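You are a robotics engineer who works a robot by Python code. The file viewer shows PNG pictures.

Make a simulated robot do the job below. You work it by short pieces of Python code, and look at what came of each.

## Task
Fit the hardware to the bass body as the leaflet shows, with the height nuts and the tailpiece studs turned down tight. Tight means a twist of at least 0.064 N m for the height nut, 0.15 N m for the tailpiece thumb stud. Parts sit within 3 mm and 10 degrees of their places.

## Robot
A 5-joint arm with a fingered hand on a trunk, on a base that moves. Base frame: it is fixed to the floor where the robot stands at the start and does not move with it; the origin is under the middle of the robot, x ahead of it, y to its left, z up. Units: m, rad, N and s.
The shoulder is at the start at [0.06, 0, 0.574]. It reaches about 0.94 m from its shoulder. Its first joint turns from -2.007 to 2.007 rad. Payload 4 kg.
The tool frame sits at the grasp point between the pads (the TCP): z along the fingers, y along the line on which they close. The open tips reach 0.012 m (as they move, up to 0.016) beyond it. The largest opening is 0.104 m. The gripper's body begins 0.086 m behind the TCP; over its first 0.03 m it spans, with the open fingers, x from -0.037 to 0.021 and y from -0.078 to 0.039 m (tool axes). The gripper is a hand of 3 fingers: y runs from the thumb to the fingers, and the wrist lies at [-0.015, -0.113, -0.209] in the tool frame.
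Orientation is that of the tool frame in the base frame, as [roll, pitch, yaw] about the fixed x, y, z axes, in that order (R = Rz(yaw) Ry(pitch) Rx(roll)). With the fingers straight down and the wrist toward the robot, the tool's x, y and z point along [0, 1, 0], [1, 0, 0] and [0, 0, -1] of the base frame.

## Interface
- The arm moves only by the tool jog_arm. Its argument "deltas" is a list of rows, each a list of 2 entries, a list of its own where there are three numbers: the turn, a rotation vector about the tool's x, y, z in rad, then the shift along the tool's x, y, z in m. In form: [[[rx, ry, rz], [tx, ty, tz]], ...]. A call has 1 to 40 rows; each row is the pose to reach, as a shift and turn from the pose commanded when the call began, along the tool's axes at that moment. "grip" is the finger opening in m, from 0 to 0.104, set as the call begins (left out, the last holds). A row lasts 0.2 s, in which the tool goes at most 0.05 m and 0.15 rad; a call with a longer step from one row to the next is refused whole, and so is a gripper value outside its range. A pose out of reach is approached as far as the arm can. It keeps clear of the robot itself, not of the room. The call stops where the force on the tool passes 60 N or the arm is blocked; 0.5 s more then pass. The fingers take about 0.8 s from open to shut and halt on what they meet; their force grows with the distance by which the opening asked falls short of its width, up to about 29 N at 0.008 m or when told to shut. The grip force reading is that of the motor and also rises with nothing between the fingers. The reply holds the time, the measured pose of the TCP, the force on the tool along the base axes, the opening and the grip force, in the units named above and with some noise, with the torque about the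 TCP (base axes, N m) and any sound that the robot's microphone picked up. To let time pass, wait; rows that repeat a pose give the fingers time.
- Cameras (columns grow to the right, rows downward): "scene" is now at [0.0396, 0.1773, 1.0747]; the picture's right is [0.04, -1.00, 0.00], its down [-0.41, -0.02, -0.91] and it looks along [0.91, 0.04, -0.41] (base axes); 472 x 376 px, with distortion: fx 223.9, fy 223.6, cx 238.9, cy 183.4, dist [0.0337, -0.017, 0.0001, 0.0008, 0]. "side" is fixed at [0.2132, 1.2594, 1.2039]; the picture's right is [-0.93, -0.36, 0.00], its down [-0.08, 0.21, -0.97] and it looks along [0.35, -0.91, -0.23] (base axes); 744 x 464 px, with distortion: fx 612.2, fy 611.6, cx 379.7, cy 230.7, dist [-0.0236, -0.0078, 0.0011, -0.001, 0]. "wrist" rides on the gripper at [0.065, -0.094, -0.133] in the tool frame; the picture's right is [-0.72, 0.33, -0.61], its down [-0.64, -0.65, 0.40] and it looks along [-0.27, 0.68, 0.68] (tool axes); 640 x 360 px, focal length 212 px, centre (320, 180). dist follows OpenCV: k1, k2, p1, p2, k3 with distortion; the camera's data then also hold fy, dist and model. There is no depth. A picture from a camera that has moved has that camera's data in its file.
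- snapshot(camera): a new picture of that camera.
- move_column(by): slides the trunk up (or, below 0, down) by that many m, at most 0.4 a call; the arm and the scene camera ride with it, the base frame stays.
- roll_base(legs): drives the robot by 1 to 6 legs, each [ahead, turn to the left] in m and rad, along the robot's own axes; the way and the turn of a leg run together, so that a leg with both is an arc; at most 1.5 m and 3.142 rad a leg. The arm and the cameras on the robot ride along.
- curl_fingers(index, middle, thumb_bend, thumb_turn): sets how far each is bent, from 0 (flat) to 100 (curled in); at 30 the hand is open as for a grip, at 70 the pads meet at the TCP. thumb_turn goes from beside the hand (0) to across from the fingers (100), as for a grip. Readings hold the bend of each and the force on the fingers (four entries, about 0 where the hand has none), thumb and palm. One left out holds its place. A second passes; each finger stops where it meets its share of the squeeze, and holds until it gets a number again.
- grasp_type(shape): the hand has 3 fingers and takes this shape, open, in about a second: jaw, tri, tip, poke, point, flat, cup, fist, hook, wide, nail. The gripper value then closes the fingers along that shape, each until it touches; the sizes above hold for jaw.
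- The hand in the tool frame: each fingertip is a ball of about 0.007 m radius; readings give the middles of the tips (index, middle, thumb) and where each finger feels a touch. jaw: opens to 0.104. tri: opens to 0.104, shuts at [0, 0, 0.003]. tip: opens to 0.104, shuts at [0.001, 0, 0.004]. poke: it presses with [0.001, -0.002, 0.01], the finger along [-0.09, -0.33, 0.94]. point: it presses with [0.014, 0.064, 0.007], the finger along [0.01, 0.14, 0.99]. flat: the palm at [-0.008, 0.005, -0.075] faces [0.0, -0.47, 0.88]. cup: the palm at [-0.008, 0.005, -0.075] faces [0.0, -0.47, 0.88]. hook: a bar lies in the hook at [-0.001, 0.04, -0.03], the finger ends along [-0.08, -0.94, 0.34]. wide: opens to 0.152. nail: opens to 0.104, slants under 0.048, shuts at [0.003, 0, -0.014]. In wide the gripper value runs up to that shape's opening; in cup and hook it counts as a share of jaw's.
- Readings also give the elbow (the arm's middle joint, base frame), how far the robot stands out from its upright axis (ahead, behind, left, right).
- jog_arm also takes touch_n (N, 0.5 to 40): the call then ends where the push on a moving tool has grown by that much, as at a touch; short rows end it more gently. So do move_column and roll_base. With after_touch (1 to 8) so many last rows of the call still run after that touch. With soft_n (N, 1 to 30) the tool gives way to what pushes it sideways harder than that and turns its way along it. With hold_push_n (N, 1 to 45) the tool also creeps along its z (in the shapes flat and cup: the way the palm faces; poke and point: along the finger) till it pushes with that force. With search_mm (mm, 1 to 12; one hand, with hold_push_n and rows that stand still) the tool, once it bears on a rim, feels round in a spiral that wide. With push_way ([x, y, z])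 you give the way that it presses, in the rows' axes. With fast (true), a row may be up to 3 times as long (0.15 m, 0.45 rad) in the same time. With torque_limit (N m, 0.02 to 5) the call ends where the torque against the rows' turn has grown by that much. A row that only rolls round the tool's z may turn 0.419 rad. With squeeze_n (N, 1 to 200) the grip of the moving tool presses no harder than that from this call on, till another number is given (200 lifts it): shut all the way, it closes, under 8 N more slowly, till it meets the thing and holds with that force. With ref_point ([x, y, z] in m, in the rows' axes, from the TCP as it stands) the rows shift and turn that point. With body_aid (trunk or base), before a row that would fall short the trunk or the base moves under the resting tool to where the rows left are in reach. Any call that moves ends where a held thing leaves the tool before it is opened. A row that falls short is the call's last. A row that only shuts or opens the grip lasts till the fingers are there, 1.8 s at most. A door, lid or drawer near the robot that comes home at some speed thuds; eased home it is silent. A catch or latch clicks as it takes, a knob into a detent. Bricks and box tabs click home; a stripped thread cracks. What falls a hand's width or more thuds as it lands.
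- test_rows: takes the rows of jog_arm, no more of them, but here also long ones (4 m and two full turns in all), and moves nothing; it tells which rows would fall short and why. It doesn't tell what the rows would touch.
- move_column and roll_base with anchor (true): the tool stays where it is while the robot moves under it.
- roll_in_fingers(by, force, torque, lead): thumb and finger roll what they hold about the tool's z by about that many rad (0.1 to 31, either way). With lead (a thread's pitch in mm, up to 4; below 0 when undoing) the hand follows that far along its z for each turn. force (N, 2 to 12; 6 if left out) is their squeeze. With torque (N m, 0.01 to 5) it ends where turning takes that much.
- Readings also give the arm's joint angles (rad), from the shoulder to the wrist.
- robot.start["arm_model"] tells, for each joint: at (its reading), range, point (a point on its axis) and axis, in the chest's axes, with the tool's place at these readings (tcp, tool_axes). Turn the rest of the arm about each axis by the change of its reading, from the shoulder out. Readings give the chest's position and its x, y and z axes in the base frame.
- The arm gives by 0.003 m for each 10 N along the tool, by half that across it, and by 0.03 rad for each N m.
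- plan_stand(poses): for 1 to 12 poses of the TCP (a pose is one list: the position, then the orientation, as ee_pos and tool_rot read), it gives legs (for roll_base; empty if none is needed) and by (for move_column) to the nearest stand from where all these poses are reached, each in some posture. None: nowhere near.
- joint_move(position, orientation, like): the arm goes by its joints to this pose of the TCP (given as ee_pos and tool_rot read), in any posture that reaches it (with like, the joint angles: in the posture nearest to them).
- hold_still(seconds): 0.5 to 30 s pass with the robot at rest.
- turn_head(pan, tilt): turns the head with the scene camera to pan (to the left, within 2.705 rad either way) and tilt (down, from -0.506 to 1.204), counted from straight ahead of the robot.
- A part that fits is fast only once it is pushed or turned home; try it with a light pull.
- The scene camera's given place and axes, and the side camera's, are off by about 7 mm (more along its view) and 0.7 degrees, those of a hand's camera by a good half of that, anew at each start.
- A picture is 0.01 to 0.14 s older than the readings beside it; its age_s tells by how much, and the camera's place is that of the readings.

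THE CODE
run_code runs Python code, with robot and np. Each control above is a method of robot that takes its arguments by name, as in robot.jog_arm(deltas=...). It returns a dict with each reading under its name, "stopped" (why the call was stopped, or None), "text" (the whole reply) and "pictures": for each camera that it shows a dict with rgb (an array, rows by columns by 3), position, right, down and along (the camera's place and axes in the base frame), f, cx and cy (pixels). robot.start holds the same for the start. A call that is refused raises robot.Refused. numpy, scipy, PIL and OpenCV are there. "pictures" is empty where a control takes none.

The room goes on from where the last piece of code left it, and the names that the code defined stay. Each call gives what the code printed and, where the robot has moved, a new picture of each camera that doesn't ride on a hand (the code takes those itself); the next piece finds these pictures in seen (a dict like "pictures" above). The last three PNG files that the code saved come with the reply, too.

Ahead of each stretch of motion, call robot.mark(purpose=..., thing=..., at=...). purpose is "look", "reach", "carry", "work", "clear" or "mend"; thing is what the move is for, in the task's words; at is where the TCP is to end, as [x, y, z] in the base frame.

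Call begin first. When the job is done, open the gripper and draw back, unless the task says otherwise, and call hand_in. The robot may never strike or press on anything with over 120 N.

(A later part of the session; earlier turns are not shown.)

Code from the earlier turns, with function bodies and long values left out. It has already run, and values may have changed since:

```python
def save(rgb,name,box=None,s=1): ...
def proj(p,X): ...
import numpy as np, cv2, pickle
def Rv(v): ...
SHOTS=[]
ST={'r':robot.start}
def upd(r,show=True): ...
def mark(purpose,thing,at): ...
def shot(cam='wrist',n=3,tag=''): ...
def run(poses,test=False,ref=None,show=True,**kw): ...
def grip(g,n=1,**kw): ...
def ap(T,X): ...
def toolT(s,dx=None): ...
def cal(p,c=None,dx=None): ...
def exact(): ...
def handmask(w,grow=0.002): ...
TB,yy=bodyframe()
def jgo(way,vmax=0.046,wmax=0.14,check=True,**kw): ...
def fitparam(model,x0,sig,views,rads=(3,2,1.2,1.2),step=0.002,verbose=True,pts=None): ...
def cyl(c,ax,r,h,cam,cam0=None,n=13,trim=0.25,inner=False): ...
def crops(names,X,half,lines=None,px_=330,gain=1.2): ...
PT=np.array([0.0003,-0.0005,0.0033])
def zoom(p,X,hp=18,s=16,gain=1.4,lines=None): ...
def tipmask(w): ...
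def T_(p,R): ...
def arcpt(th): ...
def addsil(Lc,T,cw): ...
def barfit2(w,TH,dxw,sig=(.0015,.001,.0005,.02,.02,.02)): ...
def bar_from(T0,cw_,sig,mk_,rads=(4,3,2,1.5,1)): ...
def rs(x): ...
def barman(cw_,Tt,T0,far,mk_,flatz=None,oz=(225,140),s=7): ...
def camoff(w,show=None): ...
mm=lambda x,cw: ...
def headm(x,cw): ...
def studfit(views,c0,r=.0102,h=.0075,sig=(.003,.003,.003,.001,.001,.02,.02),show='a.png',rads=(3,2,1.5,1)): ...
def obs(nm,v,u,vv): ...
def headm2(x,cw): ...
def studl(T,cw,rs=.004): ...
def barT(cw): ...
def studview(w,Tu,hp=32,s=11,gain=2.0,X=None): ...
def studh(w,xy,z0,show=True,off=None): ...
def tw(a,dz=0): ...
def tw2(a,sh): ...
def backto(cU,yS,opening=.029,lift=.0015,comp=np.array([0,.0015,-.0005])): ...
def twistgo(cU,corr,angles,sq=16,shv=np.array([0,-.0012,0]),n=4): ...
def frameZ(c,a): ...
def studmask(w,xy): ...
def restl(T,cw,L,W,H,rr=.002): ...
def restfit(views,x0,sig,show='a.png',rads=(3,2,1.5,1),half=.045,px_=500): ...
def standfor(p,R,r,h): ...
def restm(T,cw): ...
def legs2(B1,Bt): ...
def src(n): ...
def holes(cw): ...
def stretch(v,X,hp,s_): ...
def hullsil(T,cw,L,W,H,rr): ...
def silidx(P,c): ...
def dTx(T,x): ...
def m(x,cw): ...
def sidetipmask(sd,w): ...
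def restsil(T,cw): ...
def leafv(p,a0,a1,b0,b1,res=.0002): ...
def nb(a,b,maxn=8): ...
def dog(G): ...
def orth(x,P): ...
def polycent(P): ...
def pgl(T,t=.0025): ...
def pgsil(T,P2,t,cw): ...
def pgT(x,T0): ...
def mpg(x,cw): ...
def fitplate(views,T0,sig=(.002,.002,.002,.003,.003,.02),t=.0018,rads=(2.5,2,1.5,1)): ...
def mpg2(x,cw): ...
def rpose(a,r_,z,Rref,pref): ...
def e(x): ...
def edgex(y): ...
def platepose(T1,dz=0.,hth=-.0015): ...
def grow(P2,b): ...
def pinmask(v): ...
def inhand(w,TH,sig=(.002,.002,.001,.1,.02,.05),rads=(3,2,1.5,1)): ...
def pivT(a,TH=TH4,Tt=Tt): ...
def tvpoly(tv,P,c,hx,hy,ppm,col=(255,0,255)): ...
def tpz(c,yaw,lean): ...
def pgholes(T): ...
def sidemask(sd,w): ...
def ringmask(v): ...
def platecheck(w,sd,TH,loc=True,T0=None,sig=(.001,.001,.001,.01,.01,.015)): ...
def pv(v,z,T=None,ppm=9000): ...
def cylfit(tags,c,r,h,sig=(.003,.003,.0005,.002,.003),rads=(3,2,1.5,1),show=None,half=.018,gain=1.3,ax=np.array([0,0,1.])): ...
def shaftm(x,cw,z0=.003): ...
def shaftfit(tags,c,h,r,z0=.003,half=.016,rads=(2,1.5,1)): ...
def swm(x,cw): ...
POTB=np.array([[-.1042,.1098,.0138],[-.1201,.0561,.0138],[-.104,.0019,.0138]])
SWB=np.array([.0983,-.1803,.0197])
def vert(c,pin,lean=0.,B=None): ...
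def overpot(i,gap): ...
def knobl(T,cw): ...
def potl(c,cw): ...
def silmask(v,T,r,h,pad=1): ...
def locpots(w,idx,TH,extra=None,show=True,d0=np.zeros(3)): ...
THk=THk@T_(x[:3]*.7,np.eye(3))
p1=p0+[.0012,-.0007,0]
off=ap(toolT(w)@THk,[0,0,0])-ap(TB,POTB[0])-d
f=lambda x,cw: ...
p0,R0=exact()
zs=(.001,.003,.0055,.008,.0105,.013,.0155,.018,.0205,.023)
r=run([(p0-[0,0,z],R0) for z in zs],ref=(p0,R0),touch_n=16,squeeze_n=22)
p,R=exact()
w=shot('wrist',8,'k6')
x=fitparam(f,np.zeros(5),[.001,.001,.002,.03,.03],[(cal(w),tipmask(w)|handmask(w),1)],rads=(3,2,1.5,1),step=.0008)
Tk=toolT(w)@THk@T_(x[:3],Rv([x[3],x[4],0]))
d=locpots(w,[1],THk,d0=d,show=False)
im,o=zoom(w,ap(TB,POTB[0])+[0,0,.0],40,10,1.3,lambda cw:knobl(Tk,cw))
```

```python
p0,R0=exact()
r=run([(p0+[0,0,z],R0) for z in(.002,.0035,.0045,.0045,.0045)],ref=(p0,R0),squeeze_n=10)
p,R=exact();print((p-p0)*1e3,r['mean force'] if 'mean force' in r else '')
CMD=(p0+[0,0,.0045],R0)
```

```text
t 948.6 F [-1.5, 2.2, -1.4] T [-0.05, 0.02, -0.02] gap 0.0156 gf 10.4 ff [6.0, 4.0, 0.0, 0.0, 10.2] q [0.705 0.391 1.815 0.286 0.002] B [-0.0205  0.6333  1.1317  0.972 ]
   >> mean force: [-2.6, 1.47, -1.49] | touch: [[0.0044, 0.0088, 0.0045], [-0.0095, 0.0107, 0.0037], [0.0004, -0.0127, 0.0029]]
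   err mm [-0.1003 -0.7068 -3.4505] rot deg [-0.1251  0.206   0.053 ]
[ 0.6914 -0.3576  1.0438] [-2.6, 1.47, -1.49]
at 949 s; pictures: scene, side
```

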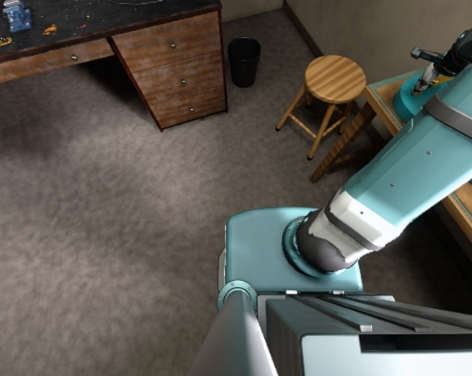

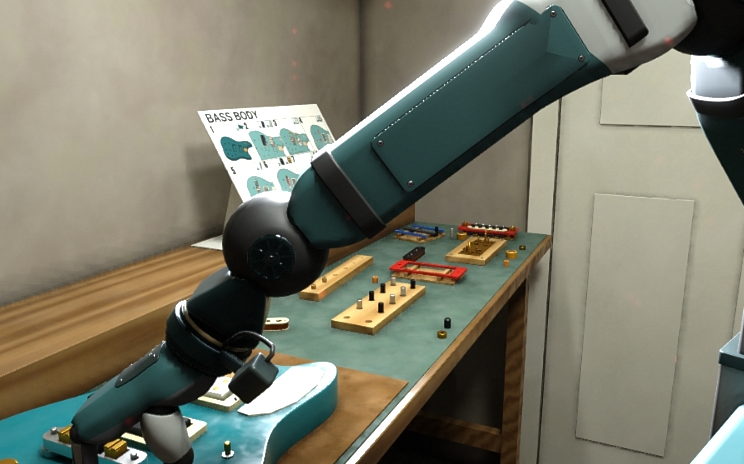

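```python
p0,R0=exact()
mark('clear','knob',p0+[0,0,.03])
r=run([(p0+[0,0,.001],R0),(p0+[0,0,.002],R0),(p0+[0,0,.012],R0),(p0+[-.001,-.002,.028],R0)],ref=CMD,grip=.031,squeeze_n=5)
w=shot('wrist',6,'k7')
TIP=np.array([.4386,.355,.8203])
mark('reach','switch tip',vert(TIP+[0,0,.0102],PT)[0])
way=[vert([.52,.80,.912],PT),vert([.485,.55,.895],PT),vert(TIP+[0,0,.048],PT)]
r=jgo(way)
r=upd(robot.grasp_type(shape='tip'))
w=shot('wrist',8,'w1');sd=shot('side',8,'w1d');S={s['tag']:s for s in SHOTS}
xt,im=cylfit([w,sd],TIP,.0054,.0137,sig=(.002,.002,.0005,.0001,.0003),half=.02,show='a.png')
save(S['k7']['rgb'],'b.png',box=(200,140,440,360),s=4)
```

```text
t 949.8 F [0.0, 0.7, 0.9] T [0.03, 0.03, -0.02] gap 0.0312 gf 0.1 ff [0.1, 0.0, 0.0, 0.0, 0.0] q [ 0.71   0.353  1.792  0.346 -0.002] B [-0.0204  0.6331  1.1315  0.972 ]
   err mm [ 0.2082 -1.0492 -3.3944] rot deg [-0.0377 -0.1267 -0.1194]
   path clear 0.28 min z 0.872
t 953.5 F [-0.2, 0.1, -0.6] T [0.0, 0.03, 0.0] gap 0.0313 gf 0.1 ff [0.0, 0.0, 0.0, 0.0, 0.0] q [ 1.812  0.311  1.957  0.236 -0.003] B [-0.0204  0.633   1.1316  0.9721]
   at [0.4391 0.3548 0.8749] err mm [0.344  0.3529 3.3116] deg [0.2121 0.4205 0.2452]
t 954.4 F [-0.2, 0.2, -0.6] T [0.01, 0.01, -0.02] gap 0.1034 gf 0.1 ff [0.1, 0.0, 0.0, 0.0, 0.0] q [ 1.813  0.309  1.958  0.234 -0.005] B [-0.0204  0.633   1.1316  0.9721]
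   n 144 med px 0.14 x [438.63 355.3  820.49   5.32  13.61] +- [0.09 0.23 0.29 0.05 0.23]
at 954 s; pictures: scene, side, a.png, b.png
```

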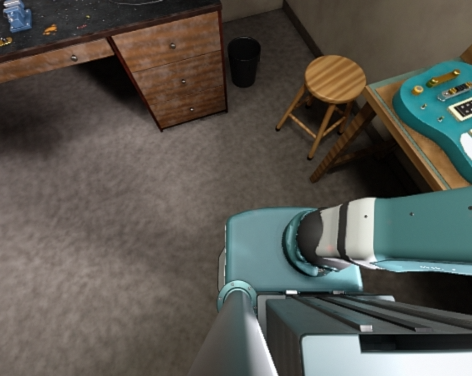

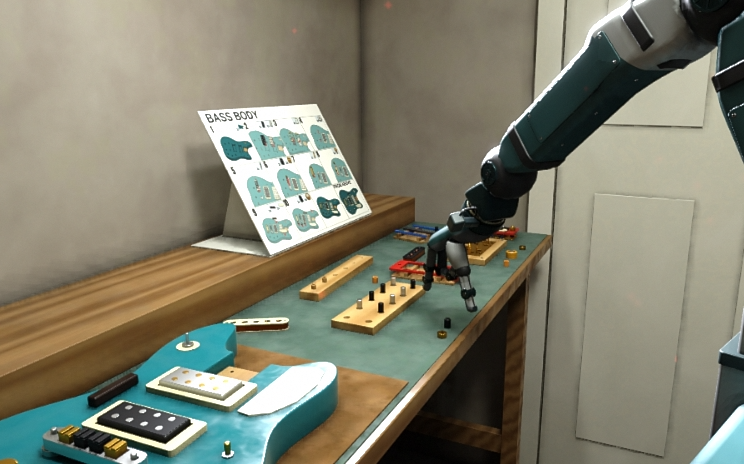

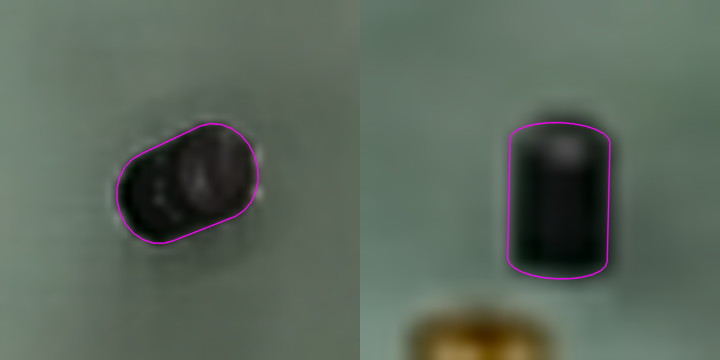

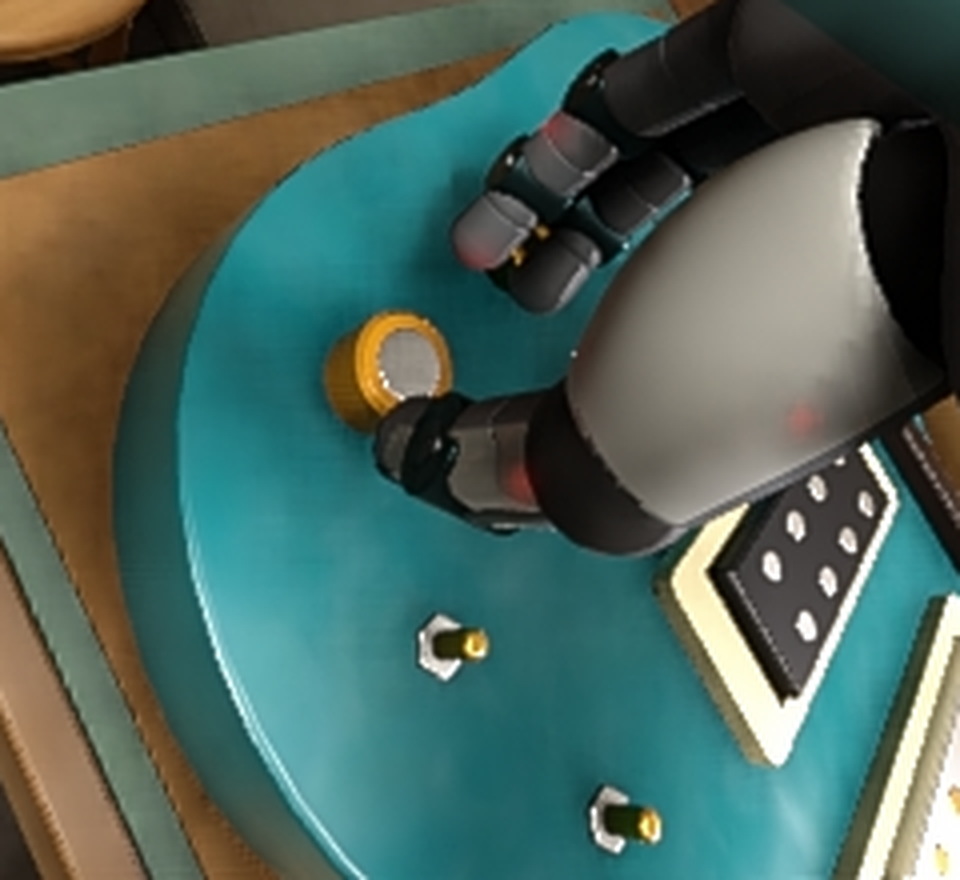

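```python
TIP=np.r_[xt[:2],.8203]
pg_,Rg_=vert(TIP+[0,0,.0099],PT);p0,R0=exact();print((pg_-p0)*1e3)
r=run([(pg_+[0,0,h]+(p0-pg_)*[1,1,0]*max(0,(h-.015)/.026),Rg_) for h in(.040,.036,.027,.015,.007,.005)],ref=(p0,R0),grip=.020)
w=shot('wrist',8,'w2');sd=shot('side',8,'w2d');S={s['tag']:s for s in SHOTS}
xt2,im=cylfit([w],TIP,.00535,.0137,sig=(.002,.002,.0002,.00005,.0002),half=.02,show=None)
xt3,im=cylfit([w,sd],TIP,.00535,.0137,sig=(.002,.002,.0005,.00005,.0002),half=.02,show='a.png')
for x_ in(xt2,xt3): print('tip in tool',ap(np.linalg.inv(toolT(w)),x_[:3])*1e3)
print(r['fingertips'])
```

```text
[ -0.0111   0.3598 -41.7938]
t 956.1 F [0.5, 1.1, 0.6] T [0.03, -0.01, 0.02] gap 0.0223 gf 0.4 ff [0.1, 0.0, 0.0, 0.0, 0.0] q [1.812 0.374 1.993 0.126 0.003] B [-0.0204  0.633   1.1316  0.9721]
   err mm [ 0.7662  0.446  -1.5   ] rot deg [-0.1659 -0.2042 -0.0593]
   n 33 med px 0.06 x [439.26 355.79 820.3    5.35  13.7 ] +- [0.15 0.27 0.2  0.05 0.19]
   n 84 med px 0.18 x [439.06 356.19 820.82   5.36  13.81] +- [0.16 0.36 0.32 0.05 0.18]
tip in tool [ 0.1323 -1.5558 17.2921]
tip in tool [ 0.3266 -1.9618 16.7697]
[[0.0011, 0.0171, 0.0044], [-0.0086, -0.0044, -0.0467], [0.0006, -0.0172, 0.0025]]
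at 956 s; pictures: scene, side, a.png
```

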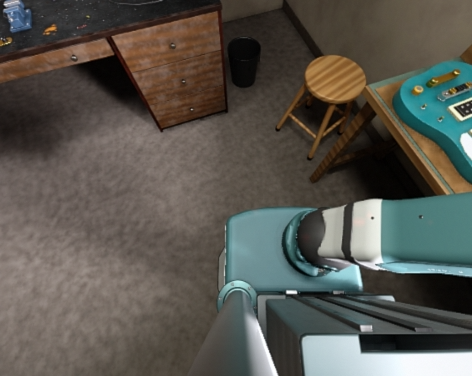

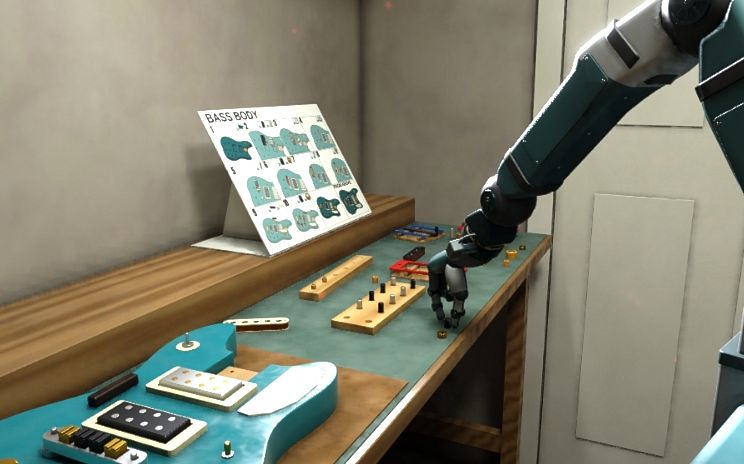

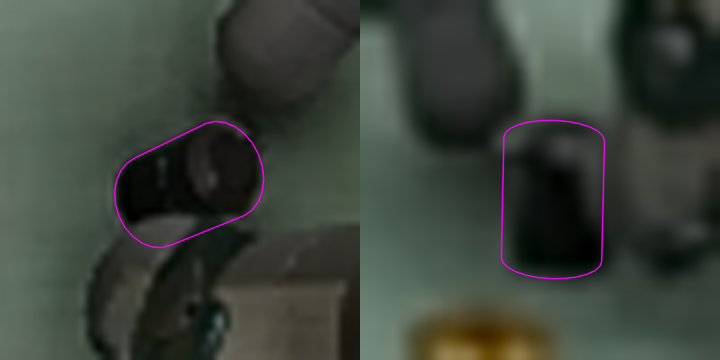

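```python
p0,R0=exact();p1=p0+R0@np.array([-.0002,-.0009,.0038])
r=run([(p0+(p1-p0)*k,R0) for k in(.6,1)],ref=(p0,R0))
p,R=exact();print(R0.T@(p-p1)*1e3)
r=grip(0,n=3,squeeze_n=5)
w=shot('wrist',8,'w3');sd=shot('side',8,'w3d');S={s['tag']:s for s in SHOTS}
def tipl(T,cw): return cyl(ap(T,[0,0,.0137]),T[:3,2],.00535,.0137,cw)
def roundfit(views,T0,model,sig=(.001,.001,.0005,.06,.06),piv=.01,rads=(2,1.5,1),show='a.png',half=.02,gain=1.8,masks=None):
    Tx=lambda x:T0@T_(x[:3]+[0,0,piv],Rv([x[3],x[4],0]))@T_(np.array([0,0,-piv]),np.eye(3))
    w_=views[0];V=[(cal(v),tipmask(v)|handmask(v),1) if v['cam']=='wrist' else (cal(v),sidetipmask(v,w_),.7) for v in views]
    x=fitparam(lambda x,cw:model(Tx(x),cw),np.zeros(5),list(sig),V,rads=rads,step=.0006);T=Tx(x)
    if show: save(crops(views,ap(T,[0,0,.005]),half,lambda cw:model(T,cw),px_=560,gain=gain),show)
    print('   axis tilt deg',np.degrees(T[:2,2]).round(1),'foot in tool',(ap(np.linalg.inv(toolT(w_)),T[:3,3])*1e3).round(2));return T
Tt_=roundfit([w,sd],T_(np.r_[xt2[:2],.8203],np.eye(3)),tipl)
```

```text
t 957.0 F [0.4, -0.2, 0.6] T [-0.02, -0.04, 0.0] gap 0.0177 gf 0.0 ff [0.0, 0.0, 0.0, 0.0, 0.1] q [1.813 0.379 1.998 0.115 0.003] B [-0.0204  0.6331  1.1316  0.9721]
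   err mm [-0.3065 -0.0309  0.0091] rot deg [-0.0989  0.0046  0.0209]
[-0.6752 -0.0477 -0.1634]
t 958.5 F [-0.1, -0.7, 0.4] T [0.0, -0.02, 0.04] gap 0.0022 gf 5.3 ff [6.4, 0.0, 0.0, 0.0, 6.2] q [1.813 0.38  1.997 0.115 0.003] B [-0.0204  0.633   1.1316  0.9721]
   >> mean force: [0.18, -0.07, 0.31] | touch: [[0.0007, 0.0064, 0.0049], -, [0.0005, -0.0053, 0.0022]]
   tips [[0.001, 0.0099, 0.0054], [-0.0088, -0.0029, -0.054], [-0.0001, -0.0115, 0.0033]] ff [6.4, 0.0, 0.0, 0.0, 6.2, 0.0]
   n 25 med px 0.07 x [-0.48 -0.87  0.47 -4.96 15.82] +- [ 0.5   0.79  0.37 57.25 50.11]
   axis tilt deg [0.9 0.3] foot in tool [-0.14 -0.76 13.55]
at 959 s; pictures: scene, side, a.png
```

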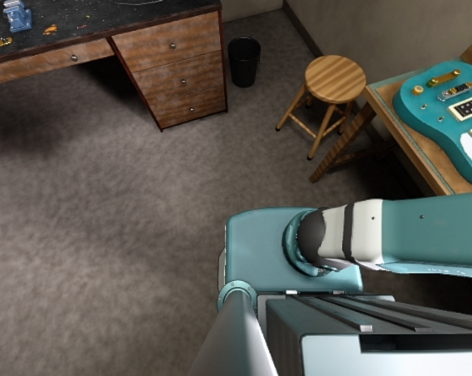

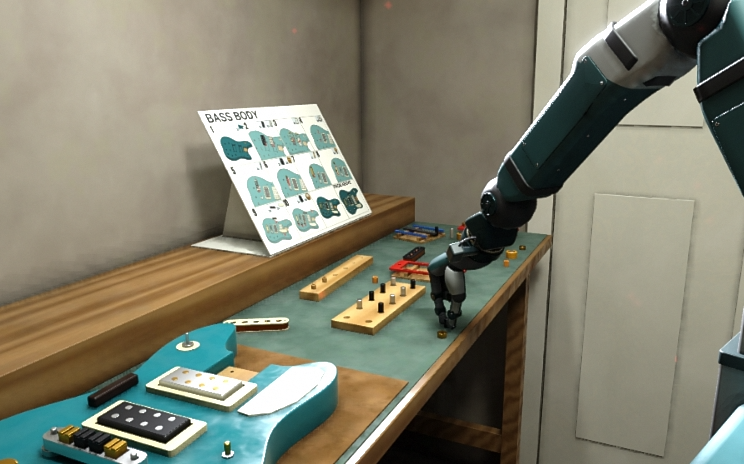

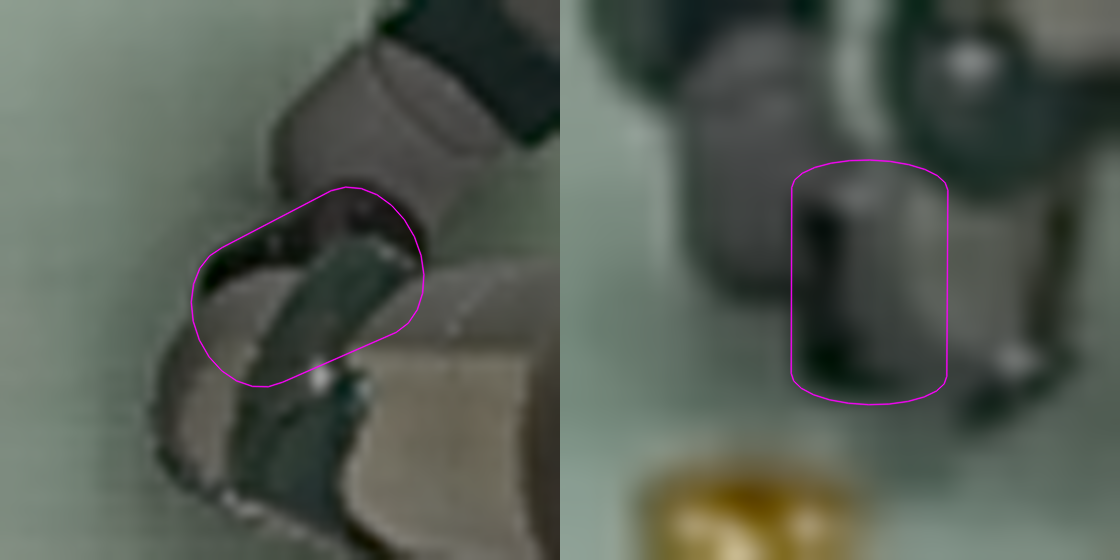

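```python
THt=np.linalg.inv(toolT(w))@T_(Tt_[:3,3],np.eye(3));THt[:3,3]=[.0001,-.0008,.0136];TB_=THt[:3,3].copy()
SW=ap(TB,SWB)
p0,R0=exact()
way=[(p0+[.002,.001,.03],R0),vert([.52,.44,.888],TB_),vert([.68,.60,.902],TB_),vert(SW+[0,0,.015],TB_)]
mark('carry','switch tip',vert(SW-[0,0,.01],TB_)[0])
r=jgo(way,vmax=.04)
w=shot('wrist',10,'w4');sd=shot('side',12,'w4d');S={s['tag']:s for s in SHOTS}
def swl(d,cw): return [l+d for l in swm(np.r_[SW[:2],.0006,.01536],cw)+shaftm(np.r_[SW[:2],.0197,.002],cw,.005)]
save(np.hstack([np.asarray(zoom(v,SW+[0,0,.006],hp,s_,1.5,lambda cw:swl(0,cw)+tipl(toolT(w)@THt,cw))[0]) for v,hp,s_ in[(w,42,9),(sd,27,14)]]),'a.png')
save(np.hstack([np.asarray(zoom(v,SW+[0,0,.006],hp,s_,1.5)[0]) for v,hp,s_ in[(w,42,9),(sd,27,14)]]),'b.png')
```

```text
path clear 0.185 min z 0.835
t 961.7 F [-0.1, 0.9, -1.0] T [-0.01, -0.03, 0.0] gap 0.0022 gf 3.2 ff [3.5, 0.1, 0.0, 0.0, 3.3] q [ 1.218  0.74   1.154  0.607 -0.003] B [-0.0205  0.633   1.1317  0.9721]
   >> touch: [[0.0007, 0.006, 0.0037], -, [-0.0009, -0.0049, 0.0037]]
   at [0.7201 0.6398 0.9099] err mm [-0.7719  0.5351 -2.7324] deg [-0.0704  0.3319  0.2543]
at 962 s; pictures: scene, side, a.png, b.png
```

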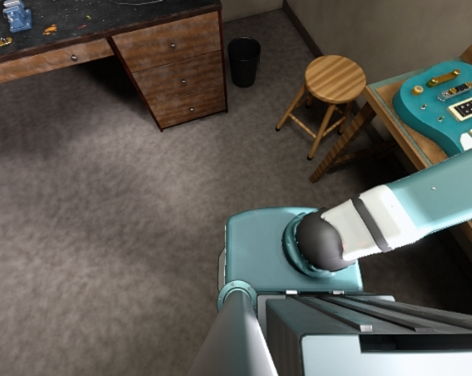

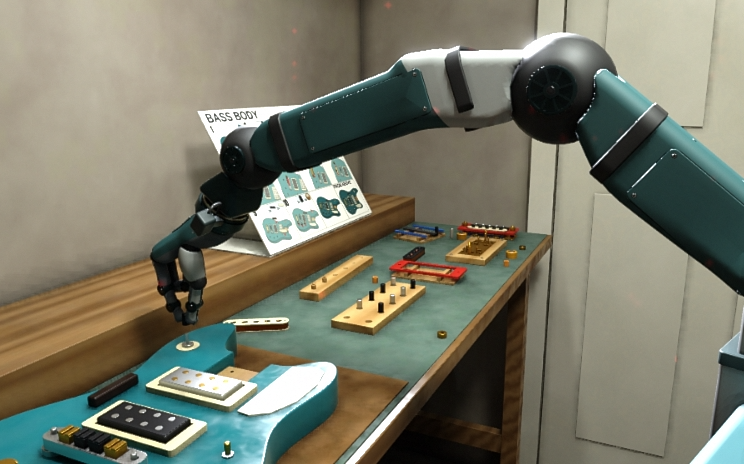

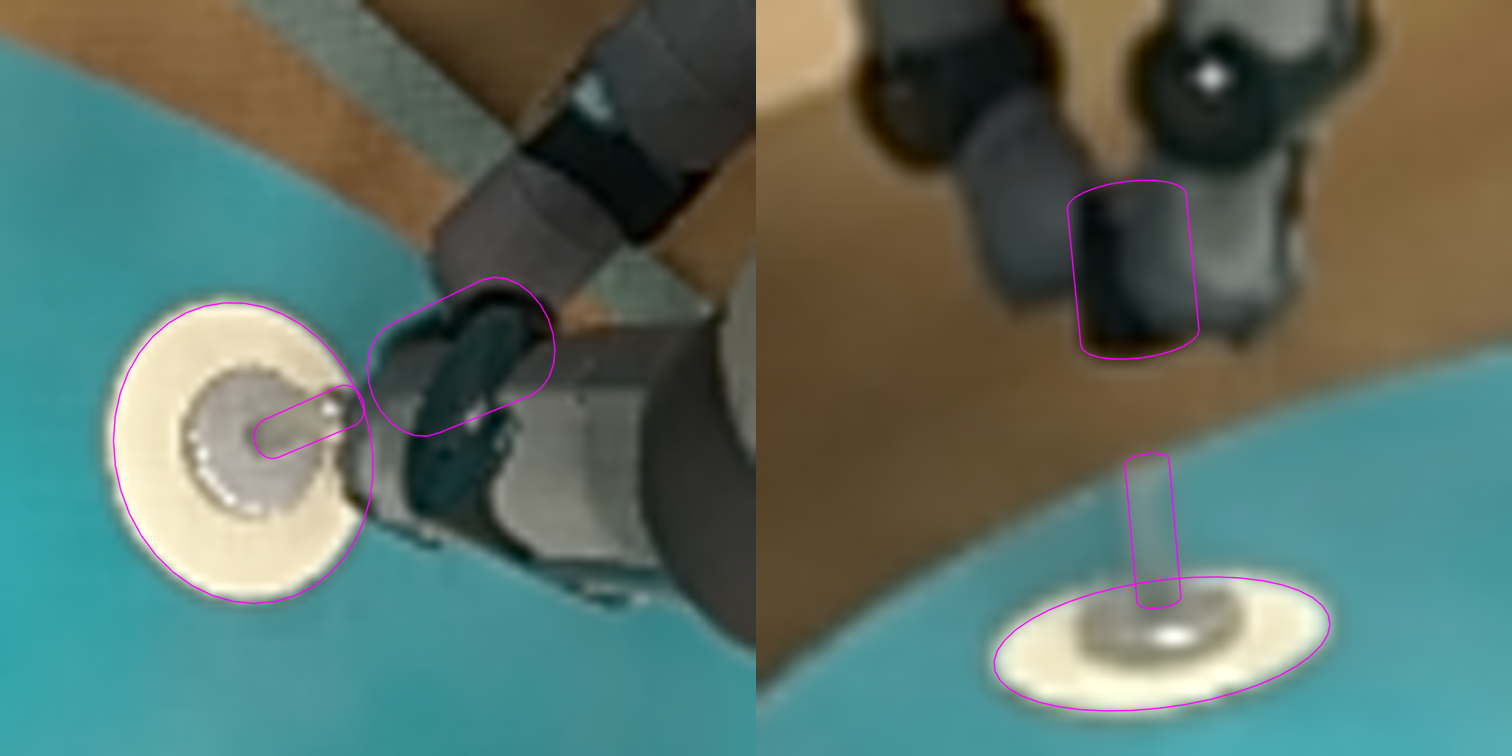

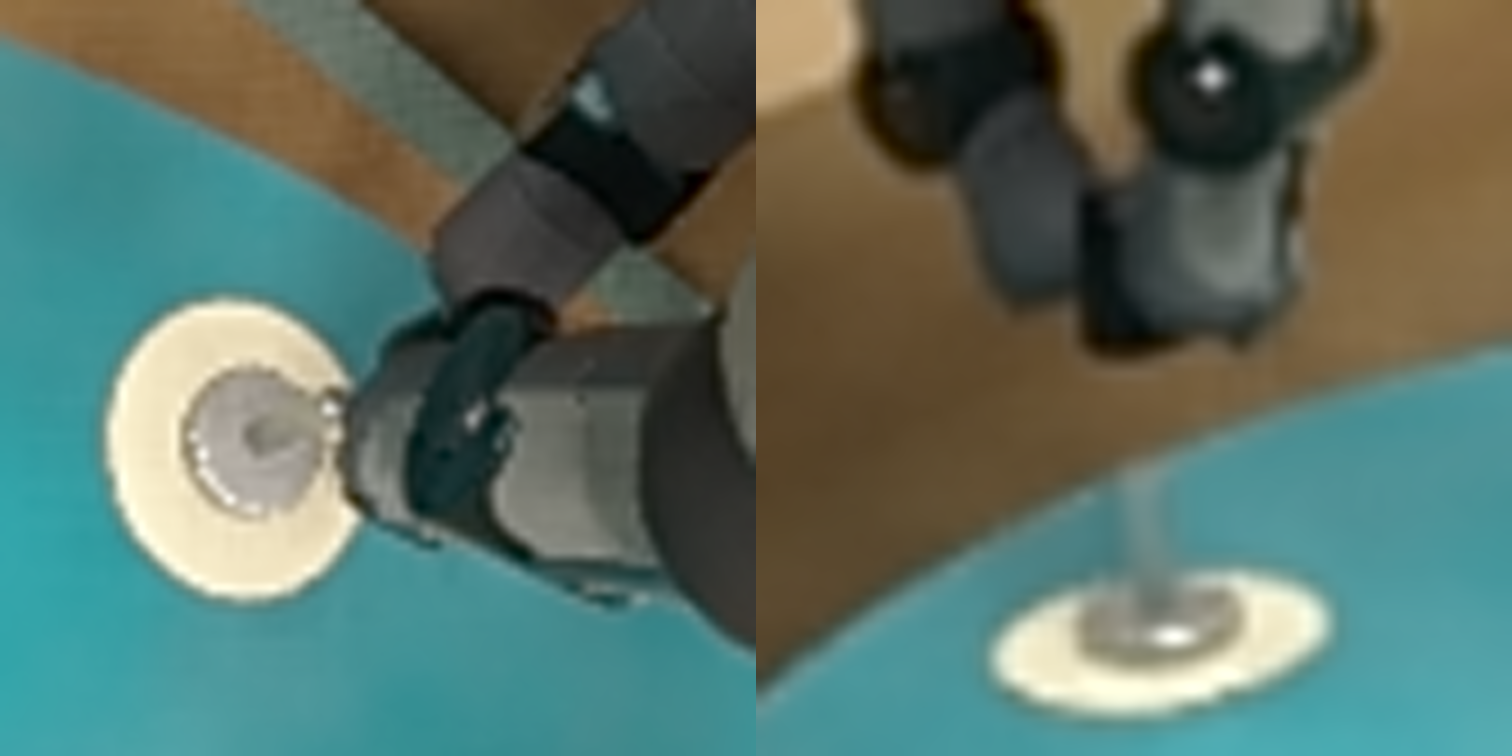

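```python
def swfit(v,w_,sig=(.002,.002,.0005)):
    M=(tipmask(v)|handmask(v)) if v['cam']=='wrist' else sidetipmask(v,w_)
    f=lambda x,cw:[l+x[:3] for l in swm(np.r_[SW[:2],.0008,.01536+x[3]],cw)]
    x=fitparam(f,np.zeros(4),list(sig)+[.0005],[(cal(v),M,1)],rads=(2,1.5,1),step=.0008);return x[:3]
dw=swfit(w,w);ds=swfit(sd,w)
f=lambda x,cw:[l+x[:3] for l in swm(np.r_[SW[:2],.0008,.01536+x[3]],cw)]
x=fitparam(f,np.zeros(4),[.002,.002,.002,.0005],[(cal(w),tipmask(w)|handmask(w),1),(cal(sd),sidetipmask(sd,w),1)],rads=(2,1.5,1),step=.0008)
out=[]
for v,hp,s_ in[(w,18,22),(sd,12,33)]:
    im,o=stretch(v,ap(toolT(w)@THt,[0,0,.004]),hp,s_)
    a=np.asarray(v['rgb'],np.float32)[o[1]:o[1]+2*hp,o[0]:o[0]+2*hp];im=np.clip(255*(cv2.resize(a,None,fx=s_,fy=s_,interpolation=cv2.INTER_CUBIC).clip(0)/140)**.7,0,255).astype(np.uint8)
    for l in tipl(toolT(w)@THt,cal(v)['position']):
        uv=(proj(cal(v),l)-o+.5)*s_-.5;cv2.polylines(im,[uv.round().astype(np.int32)],False,(255,0,255),1)
    out.append(im)
save(np.hstack(out),'a.png')
print('model foot - lever top',(ap(toolT(w)@THt,[0,0,0])-SW)*1e3)
```

```text
n 91 med px 0.10 x [-0.18  0.82 -0.05 -0.21] +- [0.25 0.22 0.49 0.07]
   n 118 med px 0.12 x [ 0.34 -0.2   0.05 -0.2 ] +- [0.66 0.8  0.43 0.1 ]
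   n 209 med px 0.12 x [-0.58  1.1   0.72 -0.26] +- [0.11 0.11 0.13 0.05]
model foot - lever top [-0.8519  0.5092 12.2722]
at 962 s; pictures: a.png
```

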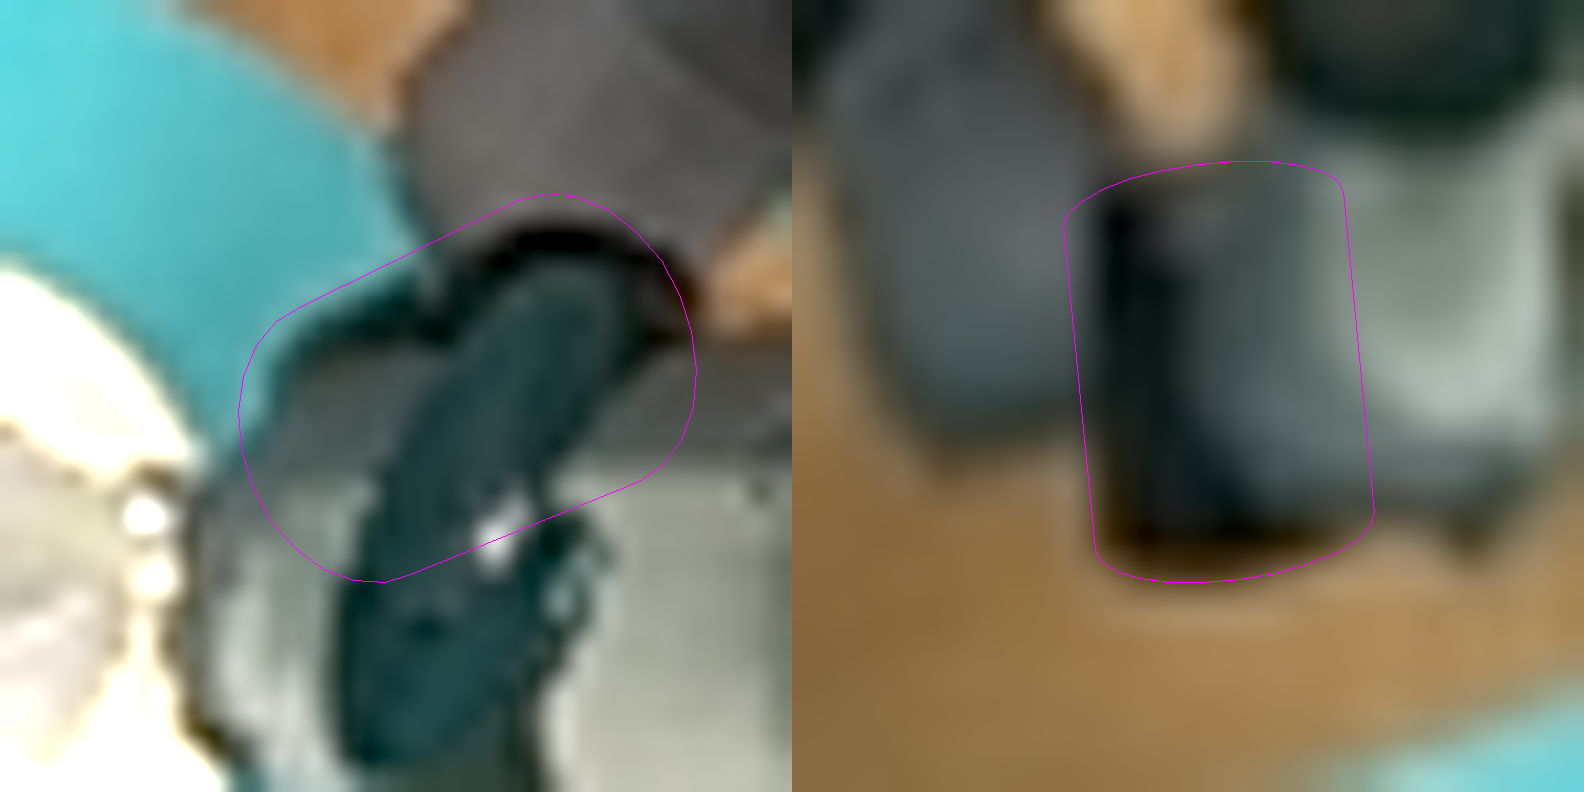

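```python
def gam(v,X,hp,s_,lines=None,top=140,g=.7):
    u,vv=proj(cal(v),X)[0];o=(int(round(u))-hp,int(round(vv))-hp)
    a=np.asarray(v['rgb'],np.float32)[o[1]:o[1]+2*hp,o[0]:o[0]+2*hp];im=np.clip(255*(cv2.resize(a,None,fx=s_,fy=s_,interpolation=cv2.INTER_CUBIC).clip(0)/top)**g,0,255).astype(np.uint8)
    for l in (lines(cal(v)['position']) if lines else []):
        uv=(proj(cal(v),l)-o+.5)*s_-.5;cv2.polylines(im,[uv.round().astype(np.int32)],False,(255,0,255),1)
    return im
wa=shot('wrist',24,'w5');sa=shot('side',24,'w5d')
save(np.hstack([gam(v,ap(toolT(v),[0,0,.006]),16,22,lambda cw:tipl(toolT(v)@THt,cw),top=110) for v in(S['w3'],wa)]),'a.png')
save(np.hstack([gam(v,ap(toolT(w_),[0,0,.006]),12,29,lambda cw:tipl(toolT(w_)@THt,cw),top=110) for v,w_ in((S['w3d'],S['w3']),(sa,wa))]),'b.png')
print(ST['r']['fingertips'],ST['r']['touch'])
```

```text
[[0.0007, 0.0072, 0.0037], [-0.0088, -0.0029, -0.054], [0.0002, -0.0108, 0.0041]] [[0.0007, 0.006, 0.0037], None, [-0.0009, -0.0049, 0.0037]]
at 962 s; pictures: a.png, b.png
```

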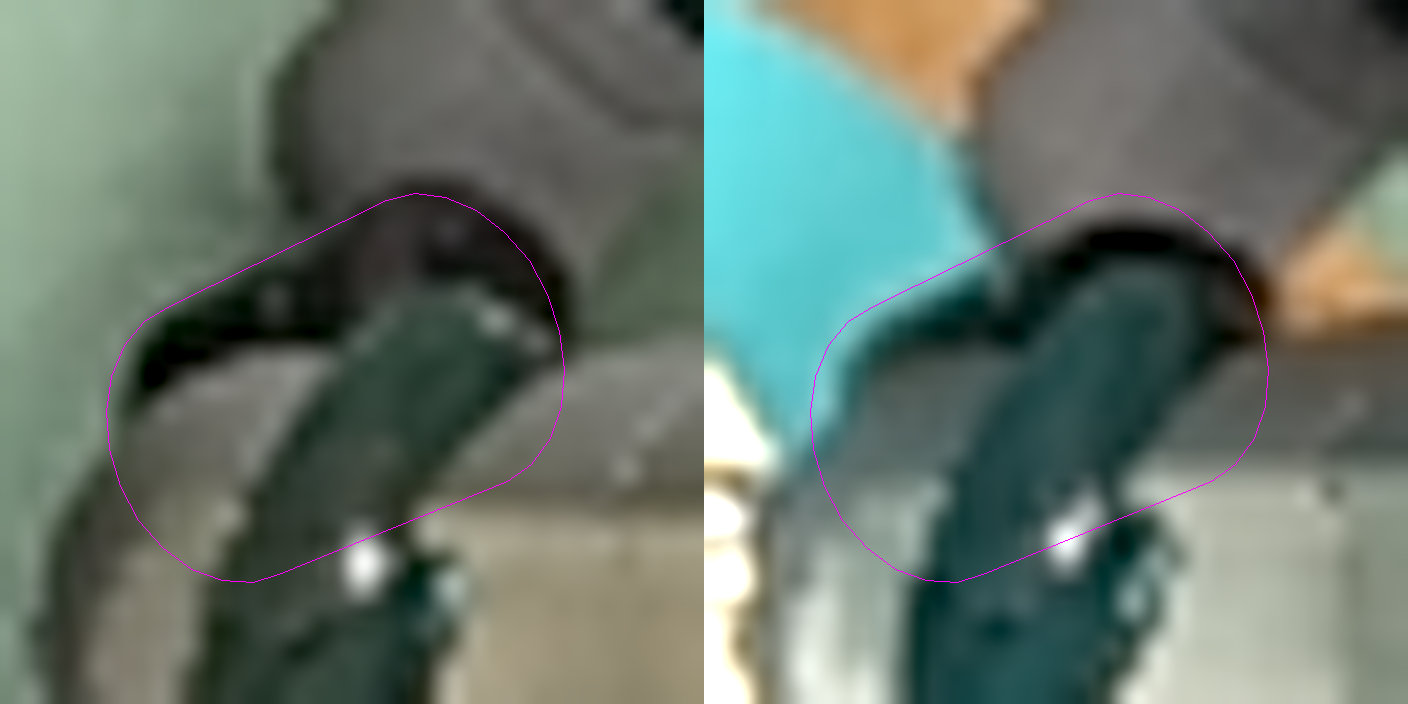

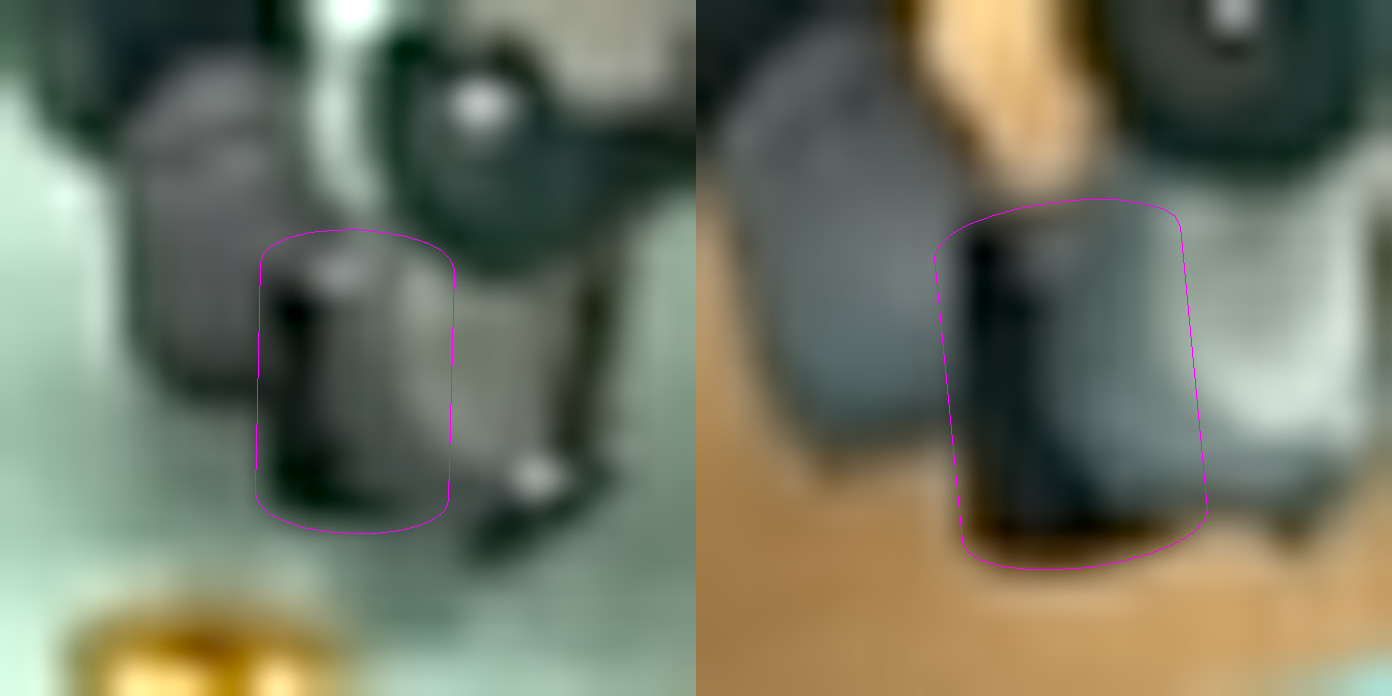

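```python
THt=THt@T_(np.zeros(3),np.eye(3));THt[:3,3]=[-.0012,-.0004,.0142]
Ta=np.eye(3);THt[:3,:3]=Rv([-np.radians(4),0,0])@THt[:3,:3];print('axis in tool',THt[:3,2])
p0,R0=exact();p1=p0+[.0002,.0017,-.0092]
r=run([(p0+(p1-p0)*k,R0) for k in np.array([[.7,.7,.25],[1,1,.75],[1,1,1]])],ref=(p0,R0))
p,R=exact();print((p-p1)*1e3,r['fingertips'])
w=shot('wrist',16,'w6');sd=shot('side',20,'w6d');S={s['tag']:s for s in SHOTS}
dw=swfit(w,w)
print('model foot - lever top',(ap(toolT(w)@THt,[0,0,0])-SW-dw)*1e3)
save(np.hstack([gam(w,ap(toolT(w),[0,0,.016]),22,16,lambda cw:tipl(toolT(w)@THt,cw)+swl(dw,cw),top=170),gam(sd,ap(toolT(w),[0,0,.016]),16,22,lambda cw:[l-dw for l in tipl(toolT(w)@THt,cw)]+swl(0,cw),top=170)]),'a.png')
```

```text
axis in tool [ 0.0016 -0.0658 -0.9978]
t 962.8 F [-0.3, 0.2, 0.2] T [0.01, 0.01, 0.01] gap 0.0022 gf 2.7 ff [3.4, 0.1, 0.1, 0.0, 3.4] q [ 1.218  0.749  1.162  0.588 -0.002] B [-0.0205  0.6329  1.1316  0.9721]
   >> touch: [[-0.0003, 0.0066, 0.0045], -, [-0.0016, -0.0049, 0.0045]]
   err mm [ 0.252  -1.3495  1.8479] rot deg [-0.0347 -0.1738  0.0402]
[ 1.2412 -1.0743  1.3265] [[0.0007, 0.0072, 0.0037], [-0.0088, -0.0029, -0.054], [0.0002, -0.0108, 0.0041]]
   n 83 med px 0.09 x [ 0.56  0.34 -0.01 -0.22] +- [0.26 0.24 0.49 0.08]
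model foot - lever top [ 0.3545 -0.5326  3.8093]
at 963 s; pictures: scene, side, a.png
```

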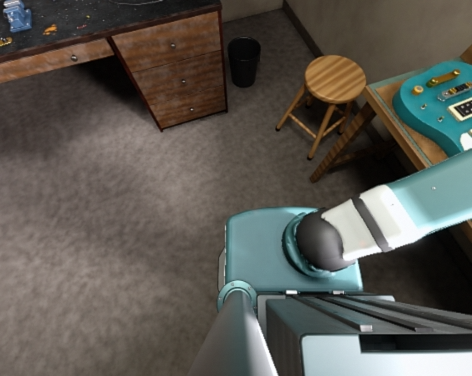

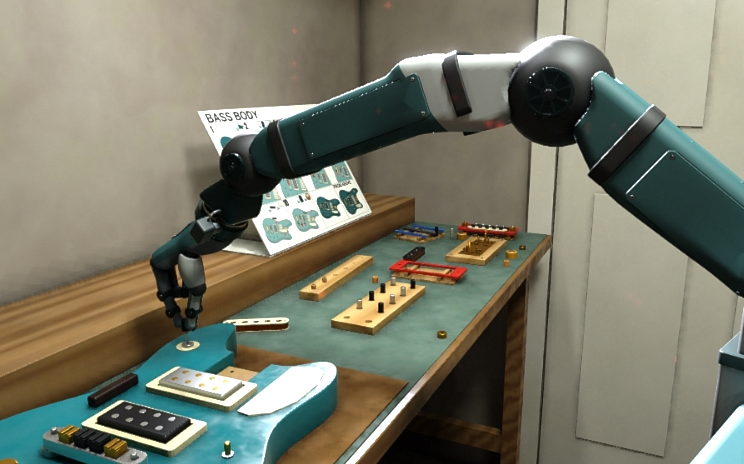

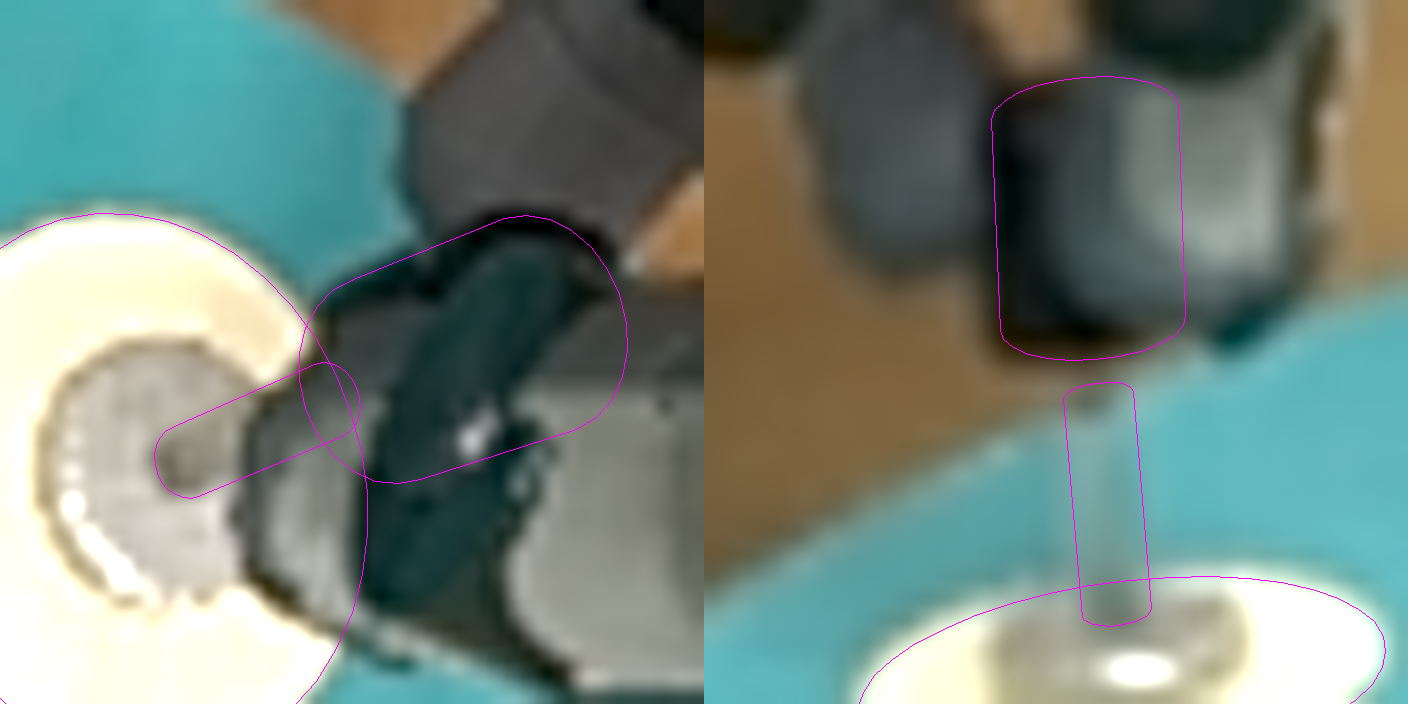

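```python
p0,R0=exact();p1=p0+[-.0006,.0003,0]
mark('work','switch tip',p1-[0,0,.014])
r=run([(p1-[0,0,z],R0) for z in(.0012,.0026,.004,.0055,.007,.0085,.010,.0115,.013)],ref=(p0,R0),touch_n=2.5)
p,R=exact();print((p-p0)*1e3,r['stopped'],r['fingertips'])
w=shot('wrist',16,'w7');sd=shot('side',20,'w7d');S={s['tag']:s for s in SHOTS}
dw=swfit(w,w)
print('model foot - lever top',(ap(toolT(w)@THt,[0,0,0])-SW-dw)*1e3)
save(np.hstack([gam(w,ap(toolT(w),[0,0,.012]),22,16,lambda cw:tipl(toolT(w)@THt,cw)+swl(dw,cw),top=170),gam(sd,ap(toolT(w),[0,0,.012]),16,22,lambda cw:tipl(toolT(w)@THt,cw)+swl(0,cw),top=170)]),'a.png')
```

```text
t 964.5 F [1.3, 0.3, 2.4] T [-0.04, -0.01, 0.0] gap 0.0025 gf 3.6 ff [4.1, 0.1, 0.0, 0.1, 3.6] q [ 1.216  0.754  1.168  0.578 -0.002] B [-0.0206  0.633   1.1317  0.9721]
   >> touch: [[0.0002, 0.0051, 0.0038], -, [-0.0001, -0.0043, 0.004]] | stopped in row 6: the force on the tool changed by as much as was asked; the commanded pose now lies on the row's line, as far along as the tool got
   err mm [ 0.6108 -0.2752  8.2214] rot deg [ 0.0868 -0.0365  0.1071]
[-0.2868  0.4159 -4.8232] stopped in row 6: the force on the tool changed by as much as was asked; the commanded pose now lies on the row's line, as far along as the tool got [[0.0009, 0.0091, 0.0044], [-0.0088, -0.0029, -0.054], [0.0014, -0.0102, 0.0024]]
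   n 76 med px 0.07 x [-0.09  0.54 -0.04 -0.22] +- [0.27 0.25 0.49 0.09]
model foot - lever top [ 0.7147 -0.2922 -0.9887]
at 964 s; pictures: scene, side, a.png
```

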